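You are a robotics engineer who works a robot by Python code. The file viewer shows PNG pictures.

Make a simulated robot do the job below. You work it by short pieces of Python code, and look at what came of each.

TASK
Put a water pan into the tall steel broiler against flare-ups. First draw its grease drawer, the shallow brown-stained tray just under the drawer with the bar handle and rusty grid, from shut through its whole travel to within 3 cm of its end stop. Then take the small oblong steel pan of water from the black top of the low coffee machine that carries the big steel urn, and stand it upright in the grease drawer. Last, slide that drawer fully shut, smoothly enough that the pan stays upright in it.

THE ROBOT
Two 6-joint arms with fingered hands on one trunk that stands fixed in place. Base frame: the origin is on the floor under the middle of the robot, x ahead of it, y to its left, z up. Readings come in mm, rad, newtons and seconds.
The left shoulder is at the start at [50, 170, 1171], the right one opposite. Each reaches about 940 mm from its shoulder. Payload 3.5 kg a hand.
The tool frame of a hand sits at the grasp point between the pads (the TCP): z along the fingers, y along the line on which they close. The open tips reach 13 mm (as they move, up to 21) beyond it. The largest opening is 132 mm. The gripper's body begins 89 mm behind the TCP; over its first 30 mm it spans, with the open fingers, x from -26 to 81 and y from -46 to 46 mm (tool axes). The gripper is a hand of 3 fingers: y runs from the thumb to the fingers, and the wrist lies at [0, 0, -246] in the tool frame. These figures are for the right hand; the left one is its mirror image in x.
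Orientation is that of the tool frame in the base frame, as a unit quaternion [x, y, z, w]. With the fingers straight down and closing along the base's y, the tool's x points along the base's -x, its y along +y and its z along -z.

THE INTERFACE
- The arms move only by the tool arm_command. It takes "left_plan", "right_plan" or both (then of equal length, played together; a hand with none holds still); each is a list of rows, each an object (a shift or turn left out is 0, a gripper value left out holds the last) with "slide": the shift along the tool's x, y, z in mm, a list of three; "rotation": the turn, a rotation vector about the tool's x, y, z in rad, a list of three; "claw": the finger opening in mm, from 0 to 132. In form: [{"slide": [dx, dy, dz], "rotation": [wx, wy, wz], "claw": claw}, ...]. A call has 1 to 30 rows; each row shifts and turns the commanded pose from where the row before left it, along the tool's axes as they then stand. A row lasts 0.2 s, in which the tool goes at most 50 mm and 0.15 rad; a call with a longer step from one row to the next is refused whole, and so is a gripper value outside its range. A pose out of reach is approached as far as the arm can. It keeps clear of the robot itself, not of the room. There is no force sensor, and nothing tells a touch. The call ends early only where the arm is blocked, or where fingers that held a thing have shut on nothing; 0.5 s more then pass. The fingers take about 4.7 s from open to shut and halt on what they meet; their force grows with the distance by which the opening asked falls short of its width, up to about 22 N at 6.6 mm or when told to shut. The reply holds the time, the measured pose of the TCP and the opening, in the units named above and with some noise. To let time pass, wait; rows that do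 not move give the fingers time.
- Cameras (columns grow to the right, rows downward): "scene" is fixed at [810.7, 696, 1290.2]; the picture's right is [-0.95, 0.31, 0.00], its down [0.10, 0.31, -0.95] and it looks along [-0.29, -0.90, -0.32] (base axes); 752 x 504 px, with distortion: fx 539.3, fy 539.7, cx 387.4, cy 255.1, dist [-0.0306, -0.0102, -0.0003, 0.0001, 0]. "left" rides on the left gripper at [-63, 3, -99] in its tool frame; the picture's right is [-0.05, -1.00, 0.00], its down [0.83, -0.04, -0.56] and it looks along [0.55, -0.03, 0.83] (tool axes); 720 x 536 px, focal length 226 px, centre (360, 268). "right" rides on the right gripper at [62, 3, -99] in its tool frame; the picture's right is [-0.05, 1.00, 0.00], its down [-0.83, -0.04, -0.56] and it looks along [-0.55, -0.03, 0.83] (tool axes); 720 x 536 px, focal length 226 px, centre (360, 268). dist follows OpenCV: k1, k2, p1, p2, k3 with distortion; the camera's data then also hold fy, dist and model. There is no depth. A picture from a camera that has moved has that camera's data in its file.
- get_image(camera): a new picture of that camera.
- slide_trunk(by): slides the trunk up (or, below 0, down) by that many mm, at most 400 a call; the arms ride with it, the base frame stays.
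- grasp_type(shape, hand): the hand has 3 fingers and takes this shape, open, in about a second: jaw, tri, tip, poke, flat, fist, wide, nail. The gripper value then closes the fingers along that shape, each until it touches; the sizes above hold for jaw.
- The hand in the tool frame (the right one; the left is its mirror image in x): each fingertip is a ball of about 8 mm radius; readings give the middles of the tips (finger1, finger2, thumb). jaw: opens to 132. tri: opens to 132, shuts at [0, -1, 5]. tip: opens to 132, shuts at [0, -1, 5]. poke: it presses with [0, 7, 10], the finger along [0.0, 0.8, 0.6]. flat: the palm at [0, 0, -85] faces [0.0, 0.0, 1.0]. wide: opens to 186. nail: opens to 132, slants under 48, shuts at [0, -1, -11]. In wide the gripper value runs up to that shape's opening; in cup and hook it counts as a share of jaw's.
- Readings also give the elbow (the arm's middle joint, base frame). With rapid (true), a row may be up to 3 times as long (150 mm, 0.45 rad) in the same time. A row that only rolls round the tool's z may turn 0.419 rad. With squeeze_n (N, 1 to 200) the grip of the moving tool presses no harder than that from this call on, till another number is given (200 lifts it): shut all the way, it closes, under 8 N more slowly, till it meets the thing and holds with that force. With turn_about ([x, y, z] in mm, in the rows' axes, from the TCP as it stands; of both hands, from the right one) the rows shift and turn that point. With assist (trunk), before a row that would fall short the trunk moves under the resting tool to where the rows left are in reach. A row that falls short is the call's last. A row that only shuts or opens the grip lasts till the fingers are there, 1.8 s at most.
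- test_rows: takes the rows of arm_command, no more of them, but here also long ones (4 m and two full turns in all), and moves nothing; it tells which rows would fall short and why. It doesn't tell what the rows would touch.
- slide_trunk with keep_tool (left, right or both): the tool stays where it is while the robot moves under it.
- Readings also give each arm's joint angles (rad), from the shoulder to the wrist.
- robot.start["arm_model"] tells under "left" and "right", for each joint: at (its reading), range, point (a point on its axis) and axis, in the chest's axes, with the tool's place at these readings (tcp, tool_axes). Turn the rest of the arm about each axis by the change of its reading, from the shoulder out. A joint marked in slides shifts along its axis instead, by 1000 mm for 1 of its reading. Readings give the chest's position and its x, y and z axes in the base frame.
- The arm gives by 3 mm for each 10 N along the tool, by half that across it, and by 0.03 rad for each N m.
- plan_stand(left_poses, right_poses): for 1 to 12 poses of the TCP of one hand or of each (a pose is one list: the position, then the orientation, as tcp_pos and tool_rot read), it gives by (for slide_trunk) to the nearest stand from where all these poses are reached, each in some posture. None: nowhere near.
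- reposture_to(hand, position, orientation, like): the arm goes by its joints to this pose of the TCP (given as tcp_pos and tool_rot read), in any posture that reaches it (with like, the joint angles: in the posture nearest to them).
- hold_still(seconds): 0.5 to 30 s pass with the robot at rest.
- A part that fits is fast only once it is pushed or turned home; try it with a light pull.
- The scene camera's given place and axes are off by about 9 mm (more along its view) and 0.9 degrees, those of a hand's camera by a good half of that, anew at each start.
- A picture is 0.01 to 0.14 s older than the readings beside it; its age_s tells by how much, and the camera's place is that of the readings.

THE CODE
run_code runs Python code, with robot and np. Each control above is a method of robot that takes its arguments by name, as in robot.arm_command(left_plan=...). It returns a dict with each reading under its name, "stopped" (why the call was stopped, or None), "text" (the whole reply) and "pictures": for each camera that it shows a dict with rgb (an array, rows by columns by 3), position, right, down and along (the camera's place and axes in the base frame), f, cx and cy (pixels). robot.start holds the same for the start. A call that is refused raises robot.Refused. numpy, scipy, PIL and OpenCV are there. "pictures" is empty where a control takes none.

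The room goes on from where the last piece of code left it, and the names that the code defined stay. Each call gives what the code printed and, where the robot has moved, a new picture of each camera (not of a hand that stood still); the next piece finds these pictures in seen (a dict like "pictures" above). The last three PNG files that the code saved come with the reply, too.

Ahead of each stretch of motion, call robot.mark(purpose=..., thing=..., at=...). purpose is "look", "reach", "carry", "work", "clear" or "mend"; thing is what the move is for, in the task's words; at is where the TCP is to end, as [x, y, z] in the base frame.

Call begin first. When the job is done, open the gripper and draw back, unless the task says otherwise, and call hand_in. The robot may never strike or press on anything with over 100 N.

Request:
begin()

```text
The code runs in /workdir/runs/start0.
time: 0.0
left_tcp_pos: [551.1, -86.8, 1130.9]
left_tool_rot: [0.0, 1.0, 0.0, 0.0]
left_width: 131.8
left_shape: jaw
left_fingertips: [[-12.7, 74.1, 6.1], [12.3, 74.3, 5.8], [-0.2, -75.2, 4.4]]
left_joint angles: [-0.473, 1.922, 0.0, 0.18, 0.0, -1.922, 2.044]
left_elbow: [464.9, -46.4, 1342.0]
right_tcp_pos: [370.2, -418.7, 1056.4]
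right_tool_rot: [-0.002, 1.0, 0.0, 0.0]
right_width: 131.9
right_shape: jaw
right_fingertips: [[11.2, 74.2, 5.0], [-12.7, 73.5, 5.5], [0.1, -74.8, 3.9]]
right_joint angles: [0.658, 1.888, 0.0, 0.005, 0.0, -1.888, -2.229]
right_elbow: [295.6, -360.1, 1272.4]
trunk travel left (down, up): [-656.0, 54.0]
chest position: [-0.5, -1.3, 1170.5]
chest axes: [[1.0, 0.0, 0.0001], [0.0, 1.0, 0.0006], [-0.0001, -0.0006, 1.0]]
at 0 s; pictures: scene, right, left
```

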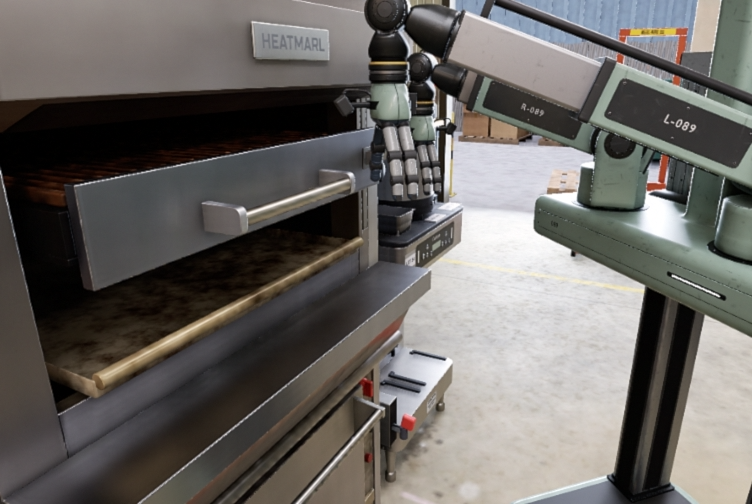

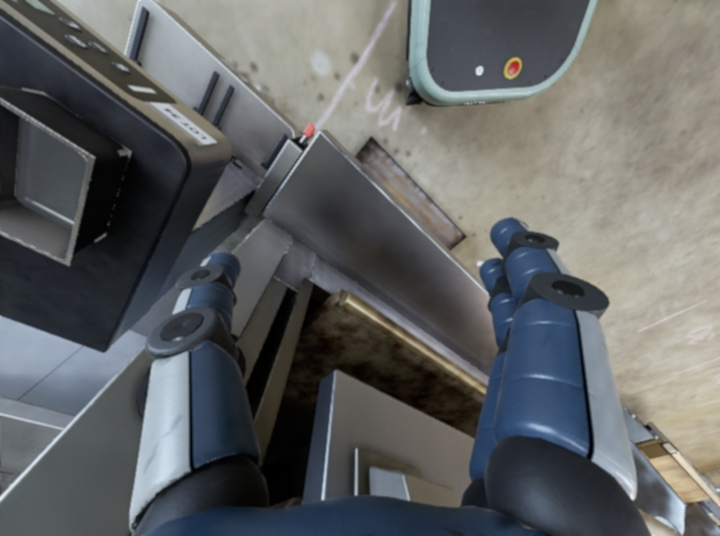

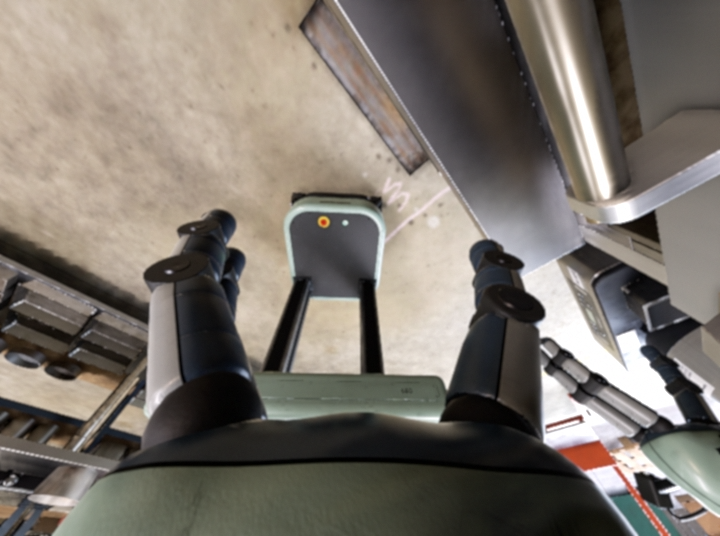

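```python
import json, os
from PIL import Image
s=robot.start
print(s.keys())
print(s['text'])
print(json.dumps(s['arm_model'],indent=0,default=str).replace('\n',''))
for k,p in s['pictures'].items():
    print(k,{a:(b if a!='rgb' else b.shape) for a,b in p.items()})
    Image.fromarray(p['rgb']).resize((p['rgb'].shape[1]*2,p['rgb'].shape[0]*2),Image.LANCZOS).save(f's_{k}.png')
print(os.getcwd(), [a for a in dir(robot) if not a.startswith('_')])
```

```text
dict_keys(['stopped', 'text', 'time', 'left_tcp_pos', 'left_tool_rot', 'left_width', 'left_shape', 'left_fingertips', 'left_joint angles', 'left_elbow', 'right_tcp_pos', 'right_tool_rot', 'right_width', 'right_shape', 'right_fingertips', 'right_joint angles', 'right_elbow', 'trunk travel left (down, up)', 'chest position', 'chest axes', 'pictures', 'arm_model'])
time: 0.0
left_tcp_pos: [551.1, -86.8, 1130.9]
left_tool_rot: [0.0, 1.0, 0.0, 0.0]
left_width: 131.8
left_shape: jaw
left_fingertips: [[-12.7, 74.1, 6.1], [12.3, 74.3, 5.8], [-0.2, -75.2, 4.4]]
left_joint angles: [-0.473, 1.922, 0.0, 0.18, 0.0, -1.922, 2.044]
left_elbow: [464.9, -46.4, 1342.0]
right_tcp_pos: [370.2, -418.7, 1056.4]
right_tool_rot: [-0.002, 1.0, 0.0, 0.0]
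right_width: 131.9
right_shape: jaw
right_fingertips: [[11.2, 74.2, 5.0], [-12.7, 73.5, 5.5], [0.1, -74.8, 3.9]]
right_joint angles: [0.658, 1.888, 0.0, 0.005, 0.0, -1.888, -2.229]
right_elbow: [295.6, -360.1, 1272.4]
trunk travel left (down, up): [-656.0, 54.0]
chest position: [-0.5, -1.3, 1170.5]
chest axes: [[1.0, 0.0, 0.0001], [0.0, 1.0, 0.0006], [-0.0001, -0.0006, 1.0]]
{"left": {"at": [-0.47246,1.92178,0.00017,0.17959,0.0,-1.92178,2.04326],"range": [[-1.8675,1.8675],[0.66323,2.40855],[0.0,0.0],[0.0,0.27925],[-2.86234,2.86234],[-2.00713,2.00713],[-3.00197,3.00197]],"point": [[50.1,170.6,-129.4],[50.1,170.7,0.6],[300.9,42.5,103.8],[467.7,-42.7,172.5],[467.7,-42.7,172.5],[551.4,-85.4,206.9],[551.4,-85.5,141.9]],"axis": [[0.0001,0.0006,1.0],[-0.4551,-0.8904,0.0005],[0.0,0.0,0.0],[0.8362,-0.4272,0.344],[-0.8362,0.4272,-0.344],[-0.4551,-0.8904,0.0005],[0.0,0.0005,1.0]],"slides": [false,false,false,true,false,false,false],"tcp": [551.4,-85.6,-39.5],"tool_axes": [[-1.0,0.0,0.0],[0.0,1.0,-0.0005],[0.0,-0.0005,-1.0]]},"right": {"at": [0.65869,1.88757,0.0,0.00593,0.0,-1.88757,-2.22931],"range": [[-1.8675,1.8675],[0.66323,2.40855],[0.0,0.0],[0.0,0.27925],[-2.86234,2.86234],[-2.00713,2.00713],[-3.00197,3.00197]],"point": [[50.1,-169.4,-129.2],[50.1,-169.3,0.8],[275.5,-343.7,94.3],[294.9,-358.8,102.4],[294.9,-358.8,102.4],[370.1,-416.9,133.6],[370.1,-417.0,68.6]],"axis": [[-0.0001,-0.0006,-1.0],[-0.612,-0.7908,0.0005],[0.0,0.0,0.0],[0.7515,-0.5814,0.3118],[0.7515,-0.5814,0.3118],[-0.612,-0.7908,0.0005],[-0.0001,-0.0006,-1.0]],"slides": [false,false,false,true,false,false,false],"tcp": [370.1,-417.1,-112.8],"tool_axes": [[-1.0,0.0001,0.0001],[0.0001,1.0,-0.0006],[-0.0001,-0.0006,-1.0]]}}
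scene {'position': array([ 810.7,  696. , 1290.2]), 'right': array([-0.951 ,  0.3092,  0.    ]), 'down': array([ 0.1003,  0.3085, -0.9459]), 'along': array([-0.2925, -0.8996, -0.3244]), 'f': 539.3, 'cx': 387.4, 'cy': 255.1, 'fy': 539.7, 'dist': array([-0.0306, -0.0102, -0.0003,  0.0001,  0.    ]), 'model': 'radial', 'age_s': 0.041, 'rgb': (504, 752, 3)}
right {'position': array([ 306.8, -415.9, 1154.9]), 'right': array([5.140e-02, 9.986e-01, 6.000e-04]), 'down': array([ 0.8303, -0.0431,  0.5556]), 'along': array([ 0.5549, -0.0281, -0.8315]), 'f': 226.4, 'cx': 360.0, 'cy': 268.0, 'age_s': 0.045, 'rgb': (536, 720, 3)}
left {'position': array([ 612.2,  -83.3, 1230.5]), 'right': array([ 5.370e-02, -9.986e-01, -4.000e-04]), 'down': array([-0.8306, -0.0449,  0.5552]), 'along': array([-0.5544, -0.0294, -0.8317]), 'f': 226.4, 'cx': 360.0, 'cy': 268.0, 'age_s': 0.046, 'rgb': (536, 720, 3)}
/workdir/runs/start0 ['Refused', 'start']
at 0 s; pictures: s_scene.png, s_right.png, s_left.png
```

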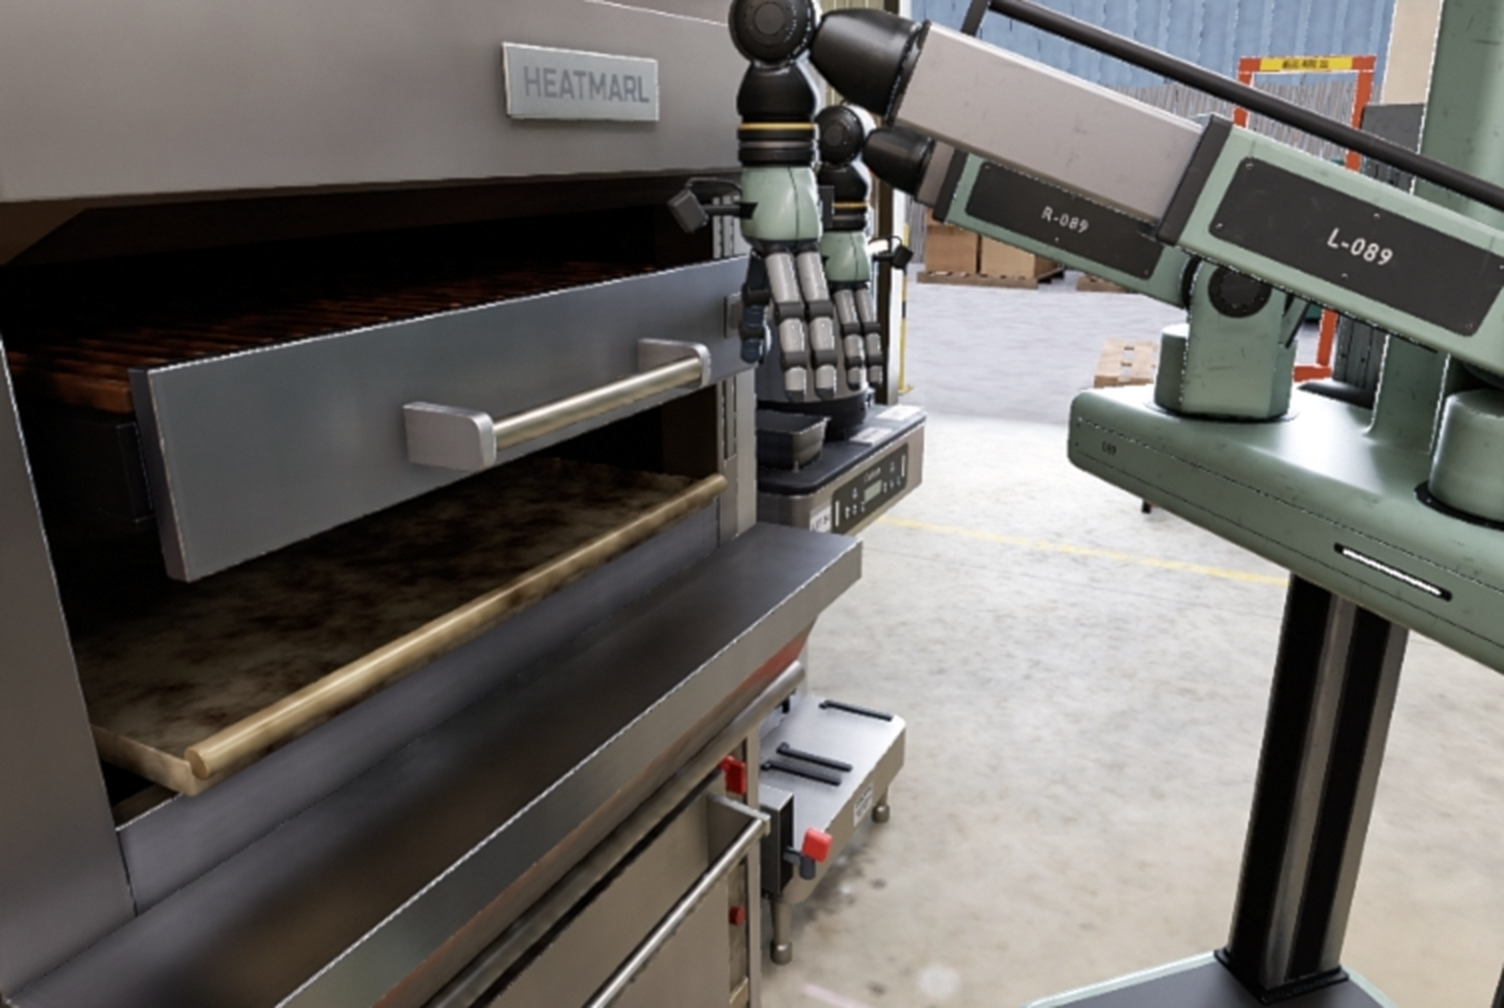

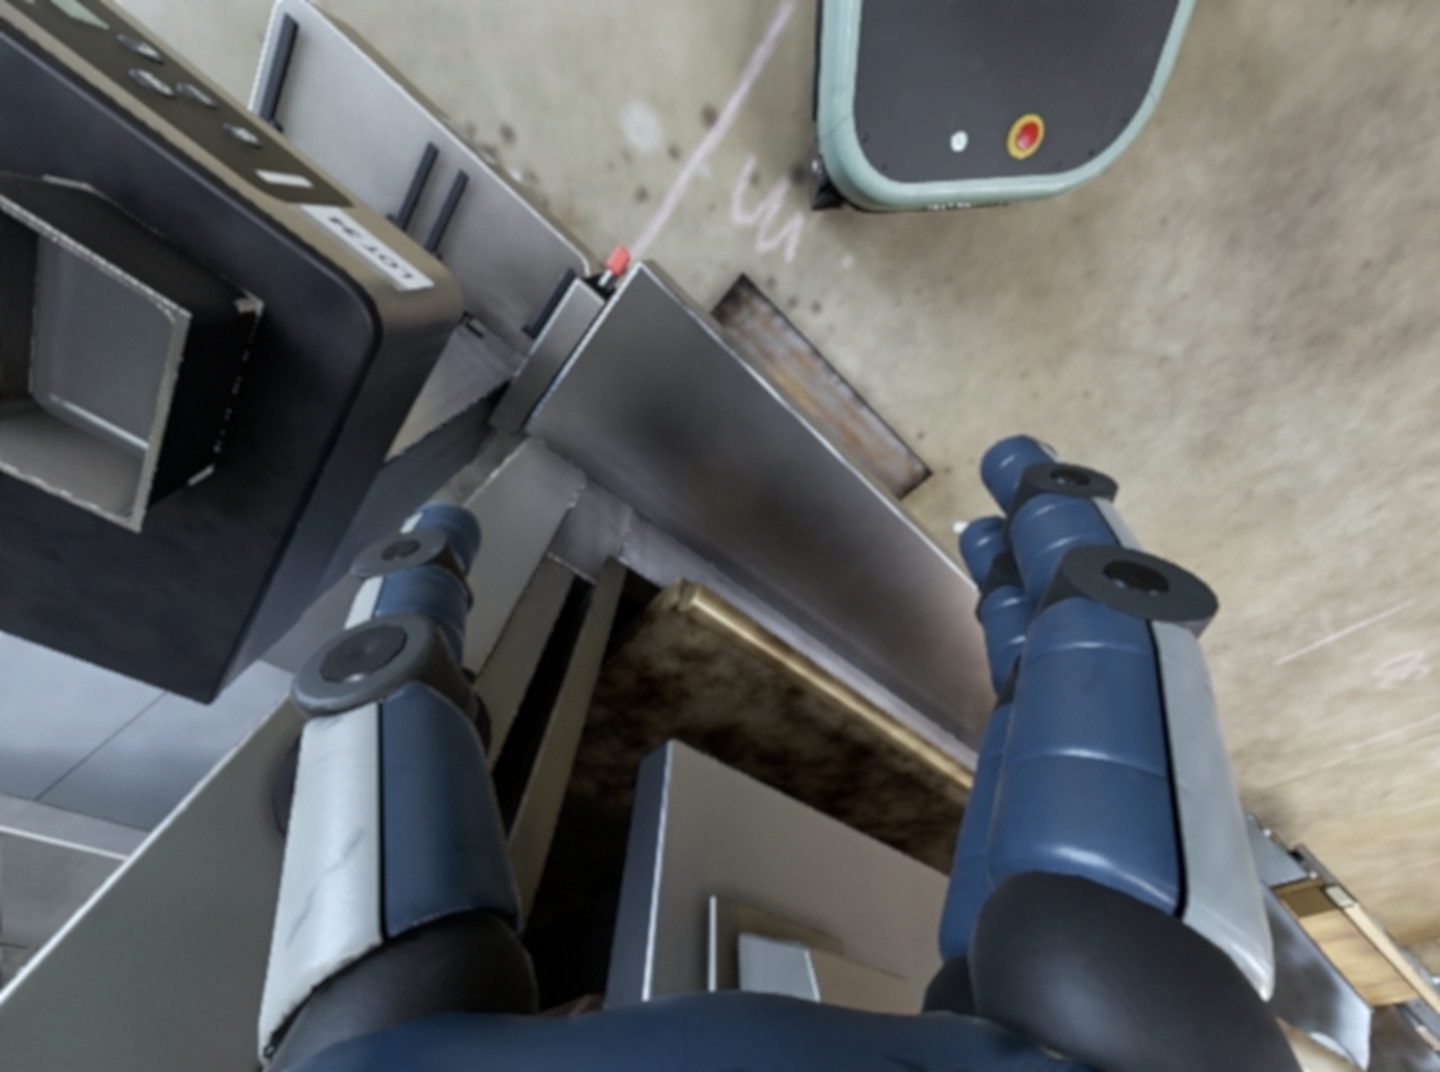

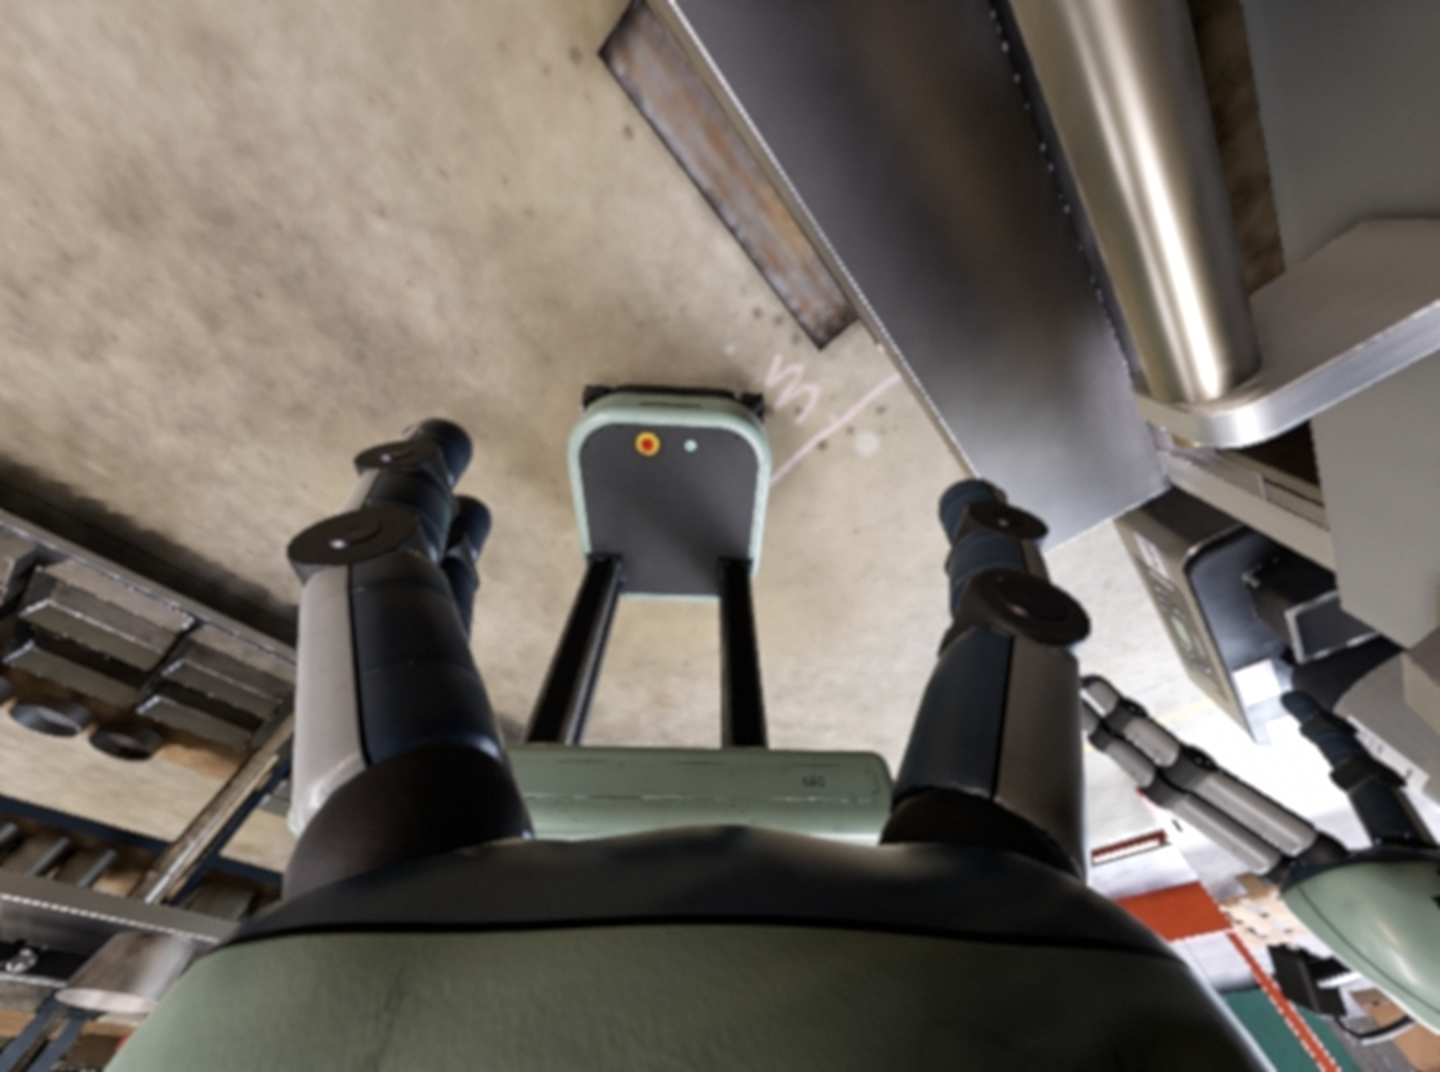

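```python
import cv2
from scipy.spatial.transform import Rotation as R
from PIL import ImageDraw
np.set_printoptions(precision=3,suppress=True)
def ray(p,u,v):
    if 'dist' in p:
        K=np.array([[p['f'],0,p['cx']],[0,p.get('fy',p['f']),p['cy']],[0,0,1.]])
        x,y=cv2.undistortPoints(np.array([[[u,v]]],float),K,np.array(p['dist']))[0,0]
    else:
        x,y=(u-p['cx'])/p['f'],(v-p['cy'])/p['f']
    d=np.array(p['right'])*x+np.array(p['down'])*y+np.array(p['along'])
    return np.array(p['position'],float),d/np.linalg.norm(d)
def proj(p,P):
    P=np.atleast_2d(np.array(P,float))-p['position']
    c=np.stack([P@p['right'],P@p['down'],P@p['along']],1)
    x=c[:,0]/c[:,2];y=c[:,1]/c[:,2]
    if 'dist' in p:
        k1,k2,p1,p2,k3=p['dist'];r2=x*x+y*y;g=1+k1*r2+k2*r2**2+k3*r2**3
        x,y=x*g+2*p1*x*y+p2*(r2+2*x*x),y*g+p1*(r2+2*y*y)+2*p2*x*y
    return np.stack([p['cx']+p['f']*x,p['cy']+p.get('fy',p['f'])*y],1)
def tri(*obs):
    A=np.zeros((3,3));b=np.zeros(3);rs=[ray(*o) for o in obs]
    for o,d in rs:
        M=np.eye(3)-np.outer(d,d);A+=M;b+=M@o
    P=np.linalg.solve(A,b)
    return P,[round(float(np.linalg.norm(np.cross(P-o,d))),1) for o,d in rs]
def onz(p,u,v,z):
    o,d=ray(p,u,v);return o+d*(z-o[2])/d[2]
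def crop(p,box,sc,name,gam=1.0,pts=None,lines=None,grid=20):
    im=p['rgb'].astype(float)/255
    im=(im**gam*255).astype(np.uint8)
    x0,y0,x1,y1=box
    I=Image.fromarray(im).crop(box).resize((int((x1-x0)*sc),int((y1-y0)*sc)),Image.BICUBIC)
    D=ImageDraw.Draw(I)
    f=lambda u,v:((u+.5-x0)*sc,(v+.5-y0)*sc)
    if grid:
        for u in range((x0//grid+1)*grid,x1,grid):
            D.line([f(u,y0),f(u,y0+2)],fill=(255,255,0));D.text((f(u,y0)[0]+2,10),str(u),fill=(255,255,0))
        for v in range((y0//grid+1)*grid,y1,grid):
            D.line([f(x0,v),f(x0+2,v)],fill=(255,255,0));D.text((10,f(x0,v)[1]-5),str(v),fill=(255,255,0))
        for u in range((x0//grid+1)*grid,x1,grid):
            for v in range((y0//grid+1)*grid,y1,grid):
                a,b=f(u,v);D.ellipse([a-1,b-1,a+1,b+1],fill=(0,255,255))
    if pts is not None:
        for u,v in pts:
            a,b=f(u,v);D.ellipse([a-3,b-3,a+3,b+3],outline=(255,0,0))
    if lines is not None:
        for L in lines:
            D.line([f(u,v) for u,v in L],fill=(0,255,0))
    I.save(name)
S0=s['pictures']['scene'];R0=s['pictures']['right'];L0=s['pictures']['left']
crop(S0,(300,130,480,300),6,'a.png',0.7)
crop(R0,(0,60,240,300),5,'b.png',0.6)
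crop(L0,(540,220,720,400),6,'c.png',0.7)
```

```text
at 0 s; pictures: a.png, b.png, c.png
```

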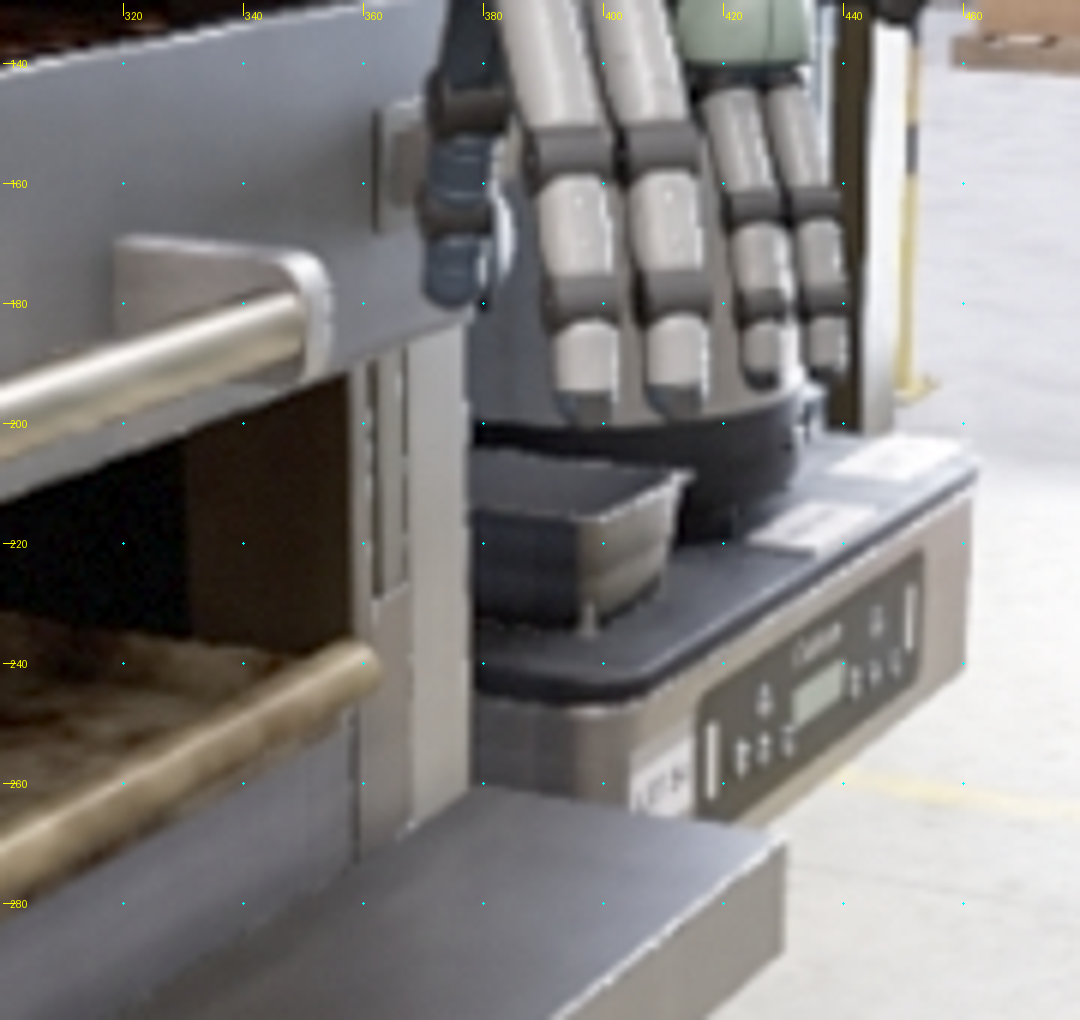

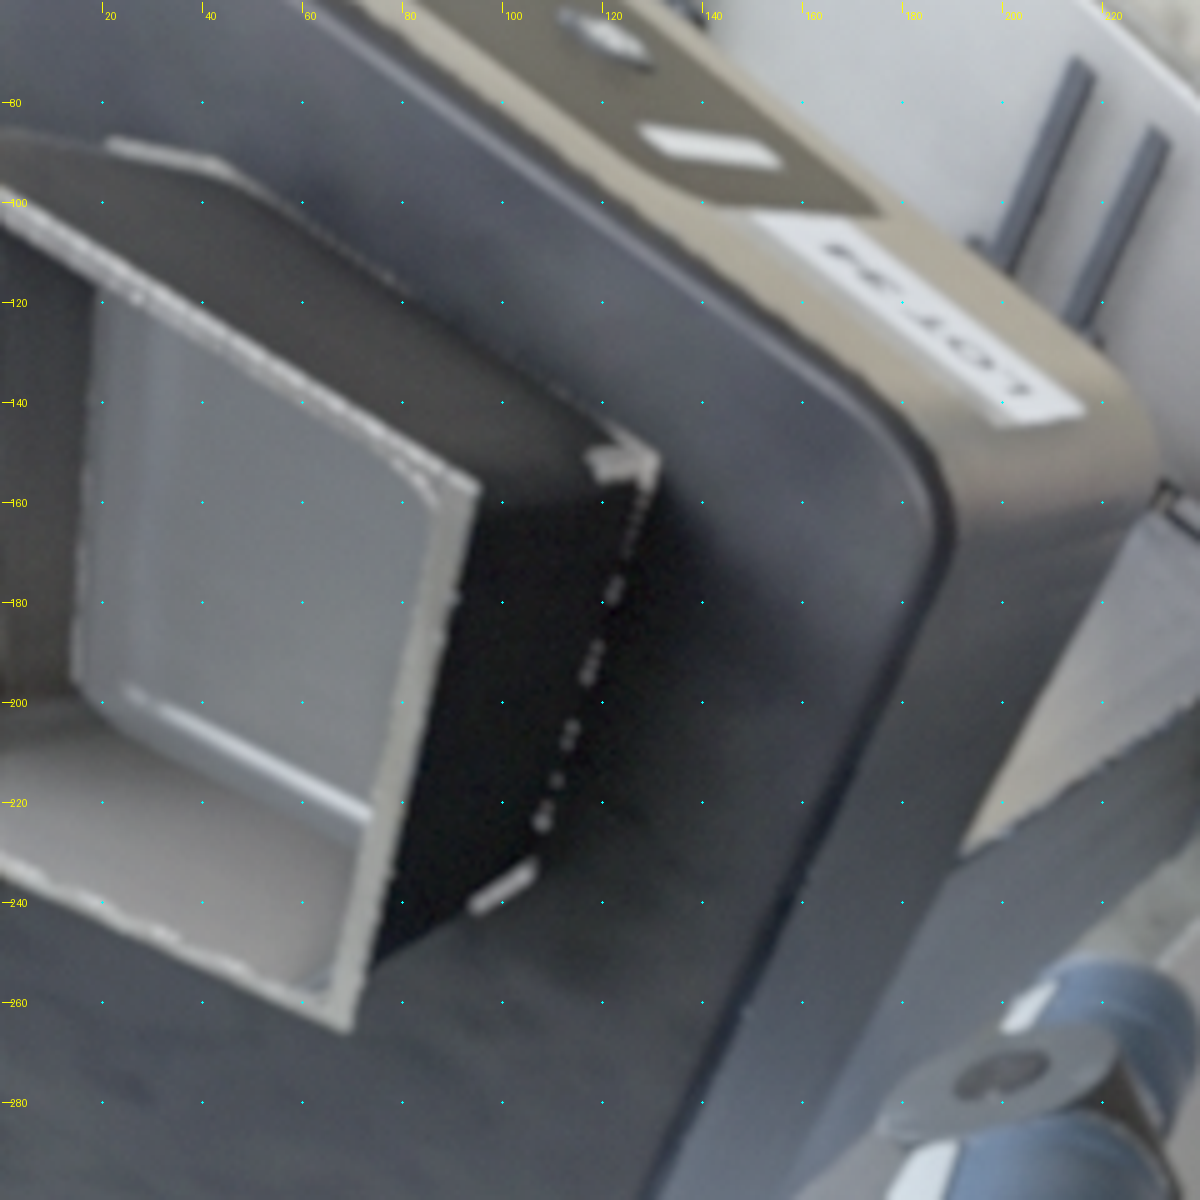

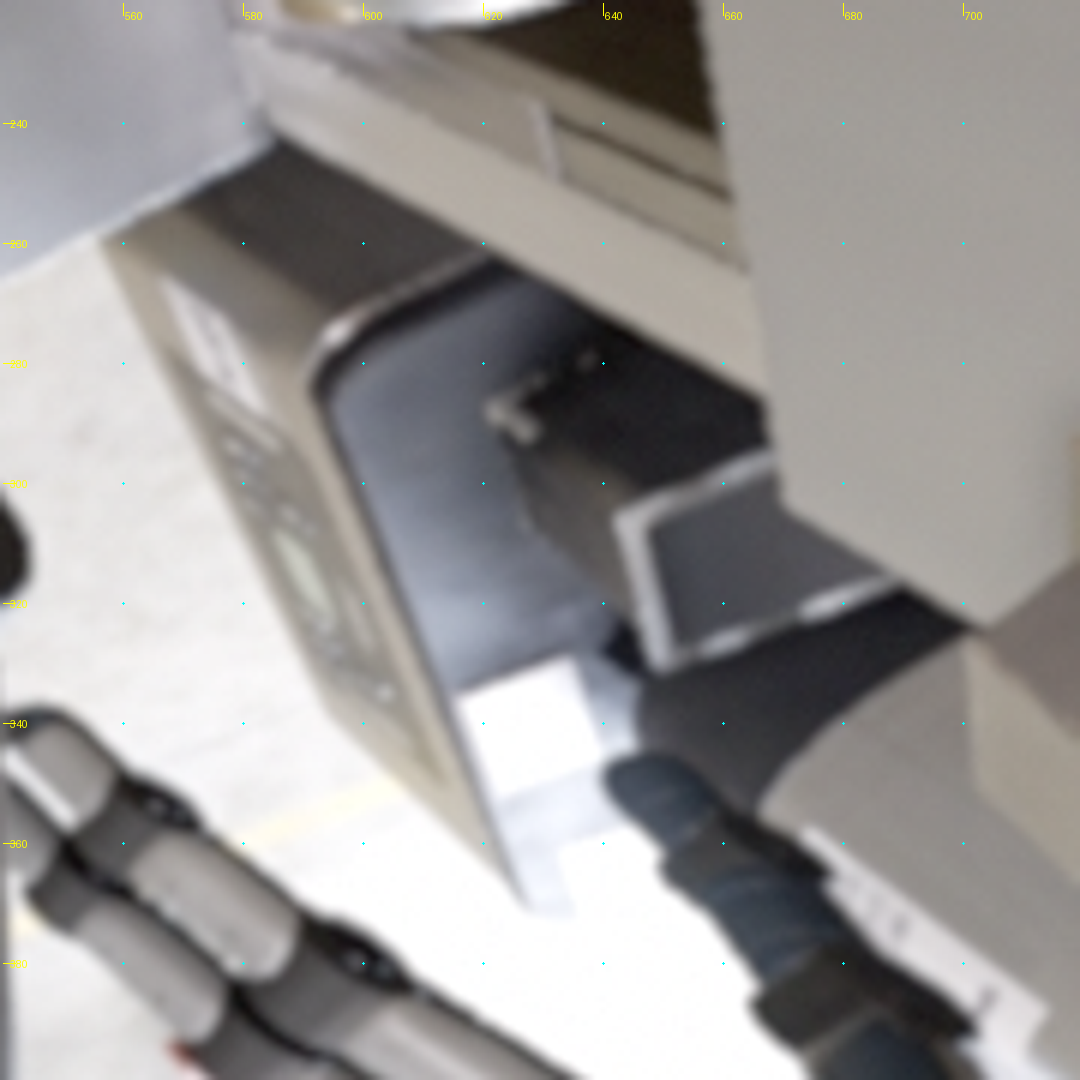

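```python
print('pan rim near front',tri((S0,396.5,216),(R0,95.5,157),(L0,642,305.5)),tri((R0,95.5,157),(L0,642,305.5)),tri((S0,396.5,216),(R0,95.5,157)))
print('pan base near front',tri((S0,397.5,235),(R0,131.5,151),(L0,620,287)),tri((R0,131.5,151),(L0,620,287)))
print('pan rim far front',tri((S0,415,208),(L0,649,331.5)))
print('rim end',tri((S0,360,240),(R0,343,298)))
print('shelf corner',tri((S0,430.5,269.5),(R0,320,131.5)))
print('shelf back corner',tri((S0,378,260.5),(R0,263,216),(L0,586,243)))
print('upper drawer bottom corner',tri((S0,377,182),(R0,335.5,370),(L0,670,304)))
print('red button',tri((R0,513,68),(L0,324,222)))
print('floor plate',tri((R0,372,137),(L0,410.5,175)),tri((R0,466,236),(L0,299,27)))
crop(S0,(0,280,200,460),6,'a.png',0.7)
crop(R0,(240,200,520,440),4.5,'b.png',0.6)
crop(L0,(460,0,720,260),4.5,'c.png',0.7)
```

```text
pan rim near front (array([ 329.04 , -679.561,  899.56 ]), [9.4, 5.7, 12.7]) (array([ 323.839, -686.265,  890.317]), [8.2, 8.2]) (array([ 330.087, -688.863,  901.35 ]), [3.9, 3.9])
pan base near front (array([ 327.36 , -690.964,  840.954]), [6.1, 6.9, 12.6]) (array([ 323.908, -702.411,  827.238]), [8.7, 8.7])
pan rim far front (array([ 282.163, -684.342,  922.633]), [2.1, 2.1])
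rim end (array([ 506.509, -448.175,  922.896]), [2.2, 2.2])
shelf corner (array([ 319.749, -467.008,  820.989]), [0.0, 0.0])
shelf back corner (array([ 424.112, -566.103,  819.305]), [3.8, 5.5, 8.9])
upper drawer bottom corner (array([ 463.33 , -438.609, 1051.764]), [4.2, 5.6, 9.4])
red button (array([204.727,  58.47 , 245.547]), [4.1, 4.1])
floor plate (array([ 380.619, -361.384,  -11.632]), [6.0, 6.0]) (array([893.939, 162.335, -13.984]), [8.3, 8.3])
at 0 s; pictures: a.png, b.png, c.png
```

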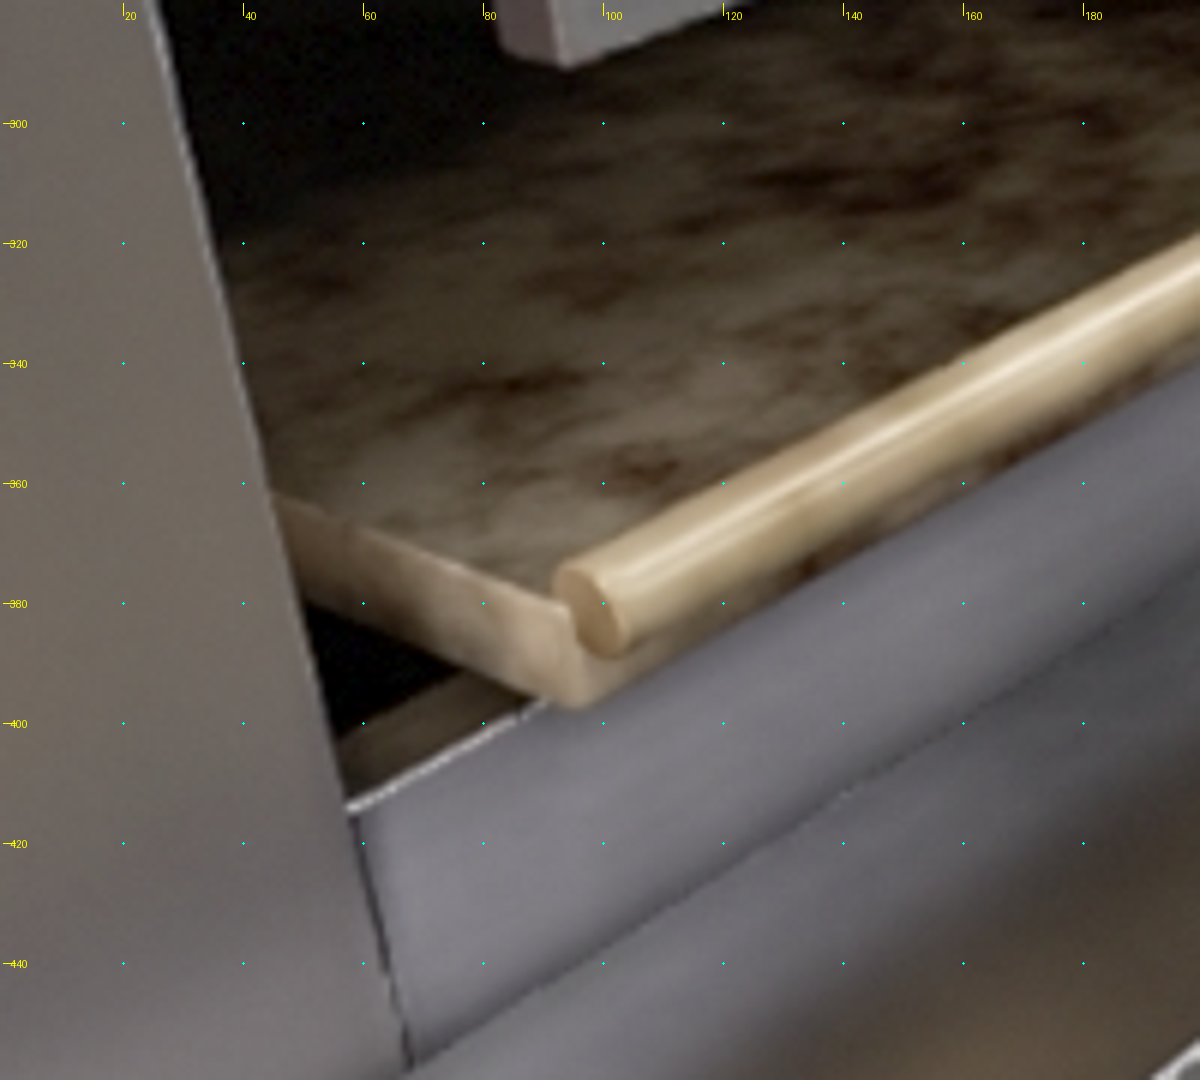

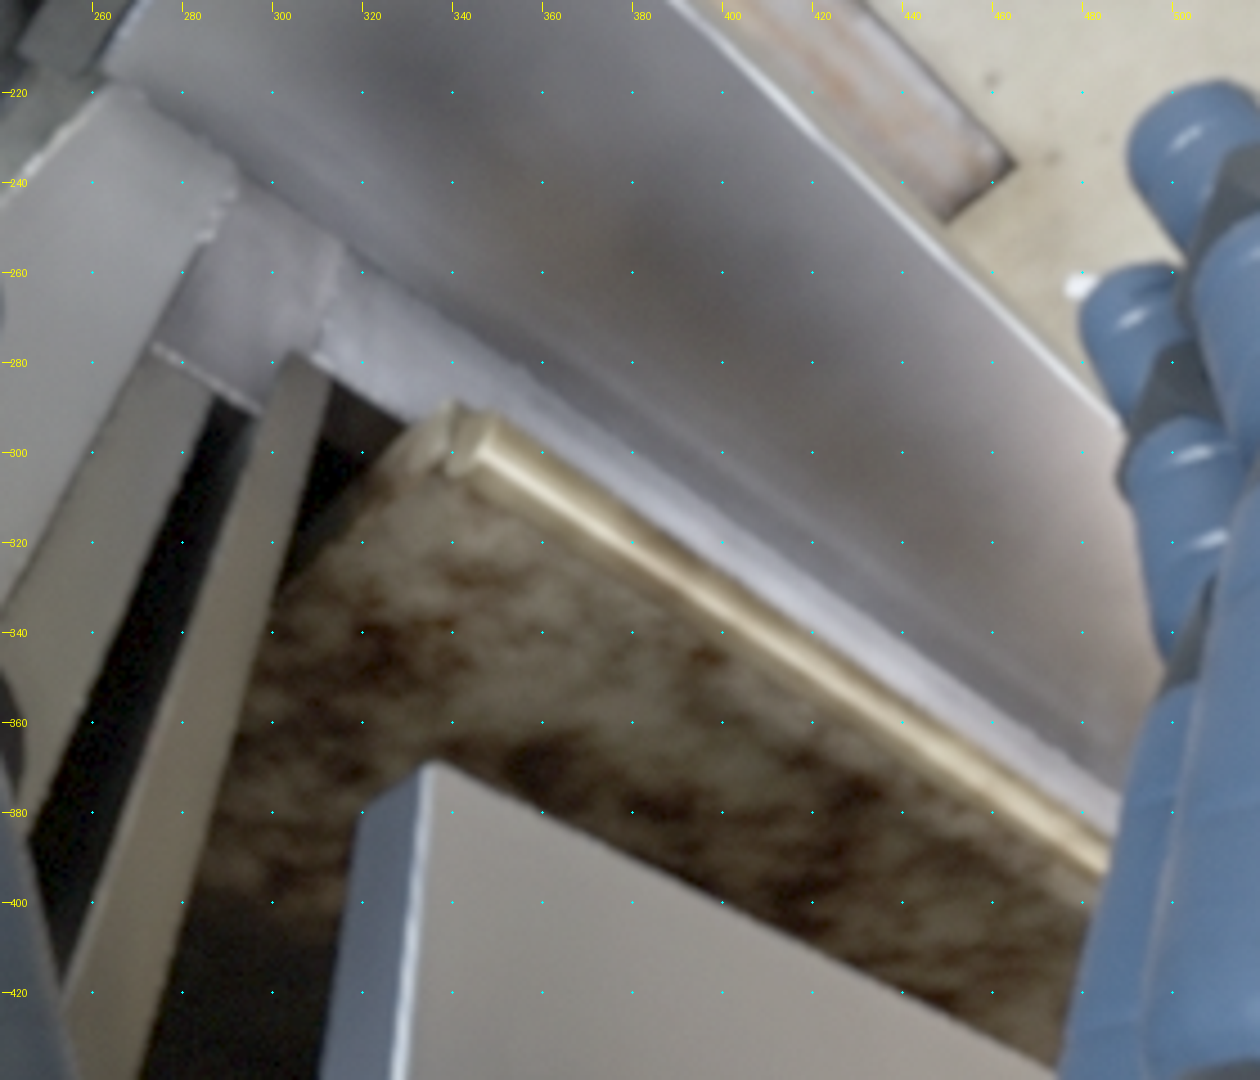

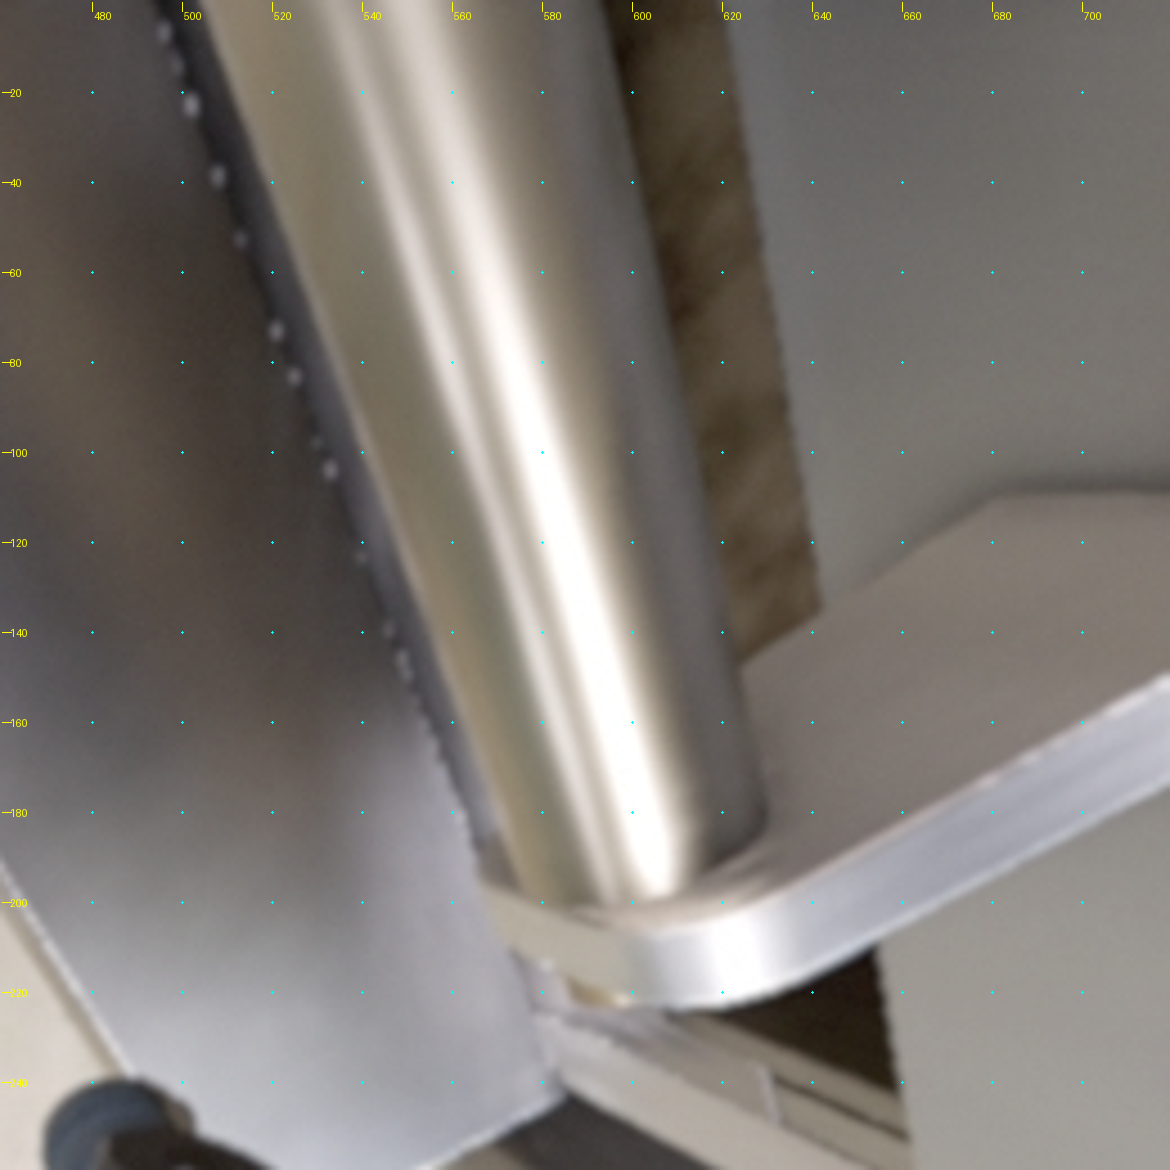

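```python
A=onz(S0,98,381.5,923);B=onz(S0,360,240,923)
print(A,B,np.degrees(np.arctan2(*(A-B)[[1,0]])),np.linalg.norm(A-B))
a=onz(R0,343,298,923);b=onz(R0,484,394,923);print(a,b,np.degrees(np.arctan2(*(b-a)[[1,0]])))
a=onz(R0,320,131.5,821);b=onz(R0,487,294,821);print(a,b,np.degrees(np.arctan2(*(b-a)[[1,0]])))
a=onz(S0,430.5,269.5,821);b=onz(S0,138,503,821);print(a,b,np.degrees(np.arctan2(*(b-a)[[1,0]])))
a=onz(L0,488,238,821);b=onz(L0,336,0,821);print(a,b,np.degrees(np.arctan2(*(b-a)[[1,0]])))
print('upper drawer bottom',onz(S0,94,290,1052),onz(S0,377,182,1052))
print('handle', tri((S0,348,184),(L0,601,186)))
def T(st,h):
    return np.array(st[h+'_tcp_pos'],float),R.from_quat(st[h+'_tool_rot'])
pts=[]
for h in ('left','right'):
    p,r=T(s,h)
    F=p+r.apply(s[h+'_fingertips']); print(h,F, proj(S0,F), proj(s['pictures'][h],F))
    pts+=list(proj(S0,F))+list(proj(S0,p+r.apply([0,0,-246])))
crop(S0,(320,0,480,220),5,'a.png',0.8,pts=pts)
p,r=T(s,'right');F=p+r.apply(s['right_fingertips'])
crop(R0,(160,180,600,380),3,'b.png',0.8,pts=proj(R0,F))
p,r=T(s,'left');F2=p+r.apply(s['left_fingertips'])
crop(L0,(160,180,720,400),2.5,'c.png',0.8,pts=list(proj(L0,F))+list(proj(L0,F2)))
```

```text
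[976.634  30.625 923.   ] [ 506.294 -442.75   923.   ] 45.184263333683546 667.3108695959187
[ 509.064 -449.188  923.   ] [ 771.145 -196.045  923.   ] 44.00616079257843
[ 319.742 -467.003  821.   ] [ 602.29  -186.535  821.   ] 44.788382849085146
[ 319.766 -466.985  821.   ] [933.947 144.156 821.   ] 44.857855207109196
[ 424.983 -349.23   821.   ] [728.577 -47.652 821.   ] 44.80912795519935
upper drawer bottom [ 956.812   48.913 1052.   ] [ 461.404 -454.035 1052.   ]
handle (array([ 586.975, -218.389, 1100.616]), [0.6, 0.6])
left [[ 563.8  -12.7 1124.8]
 [ 538.8  -12.5 1125.1]
 [ 551.3 -162.  1126.5]] [[398.468 193.652]
 [415.044 192.306]
 [376.271 173.748]] [[213.194 224.488]
 [226.246 266.689]
 [499.196 261.307]]
right [[ 358.703 -344.545 1051.4  ]
 [ 382.606 -345.15  1050.9  ]
 [ 370.399 -493.5   1052.5  ]] [[438.256 188.975]
 [427.701 189.874]
 [408.915 176.352]] [[508.171 232.924]
 [493.252 271.775]
 [222.843 266.629]]
at 0 s; pictures: a.png, b.png, c.png
```

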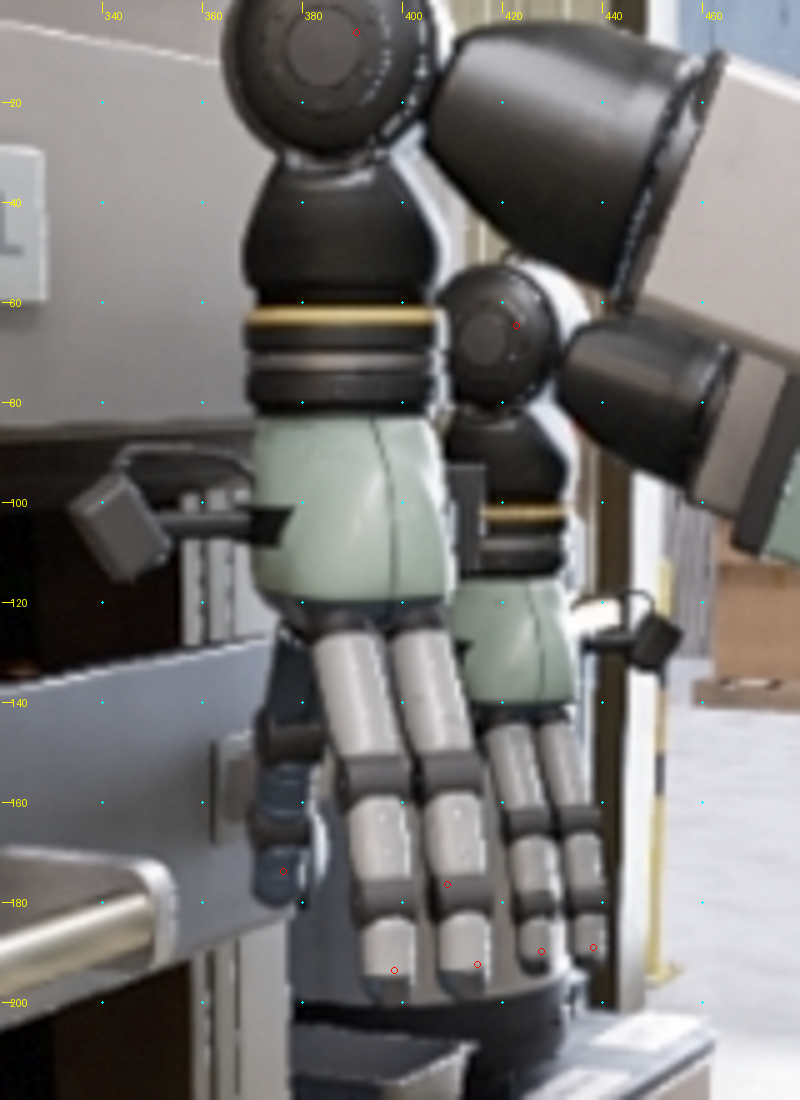

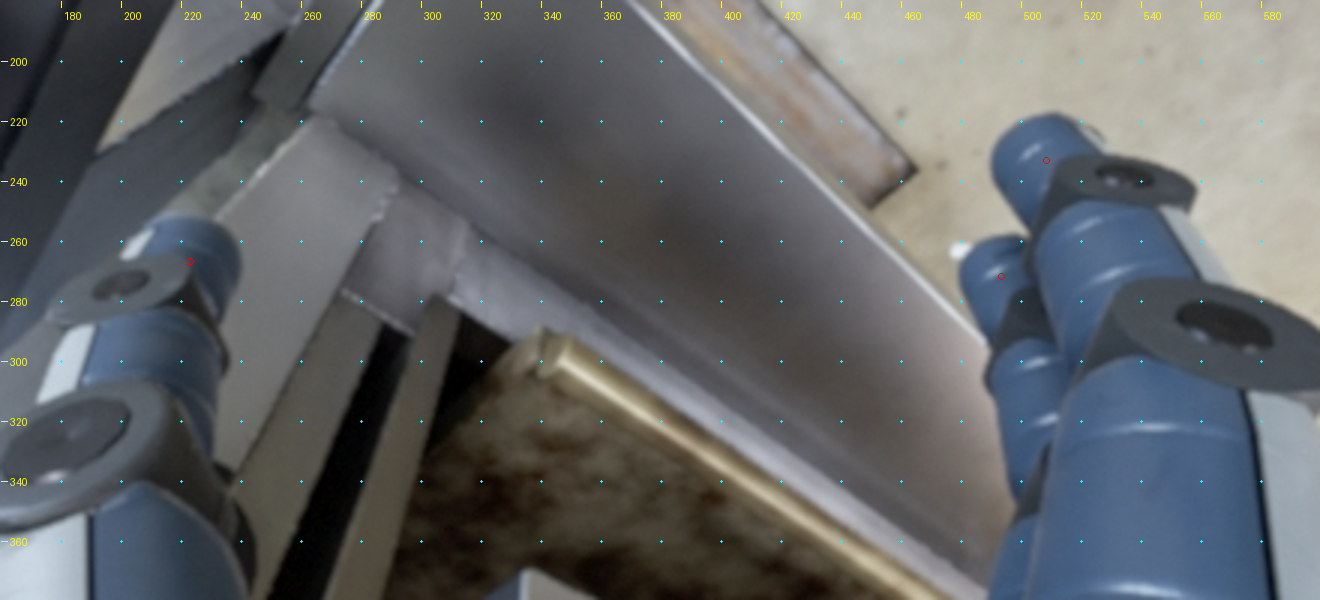

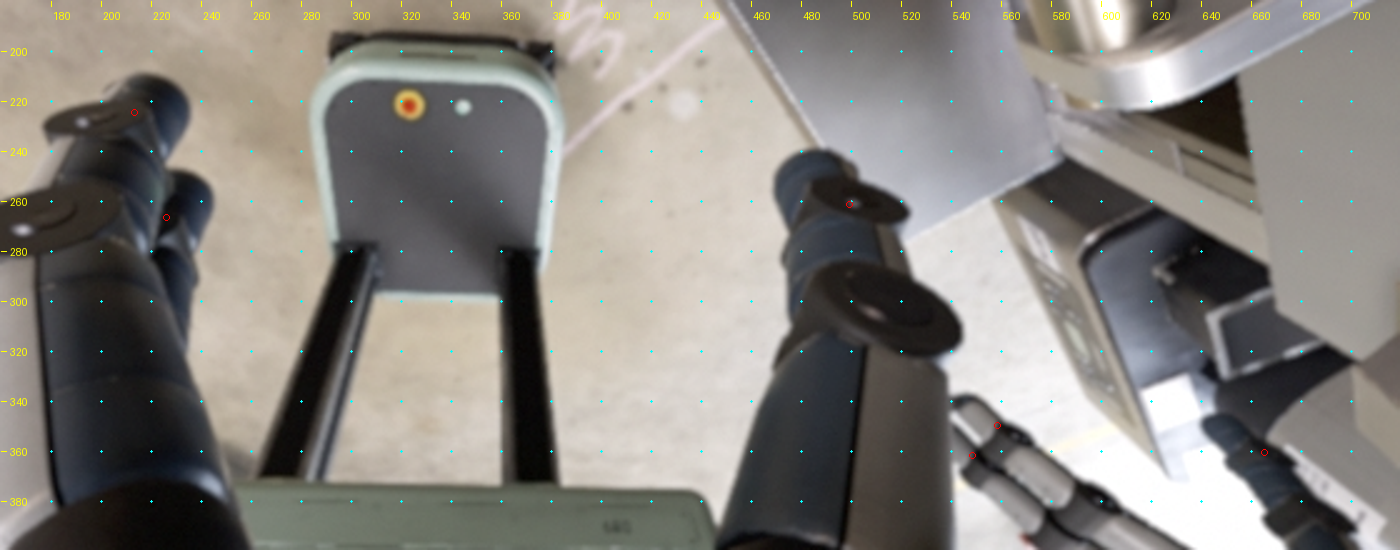

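```python
crop(R0,(230,0,540,170),4.5,'a.png',0.9)
crop(L0,(280,110,500,270),6,'b.png',0.9)
crop(S0,(340,330,560,504),6,'c.png',1.0)
```

```text
at 0 s; pictures: a.png, b.png, c.png
```

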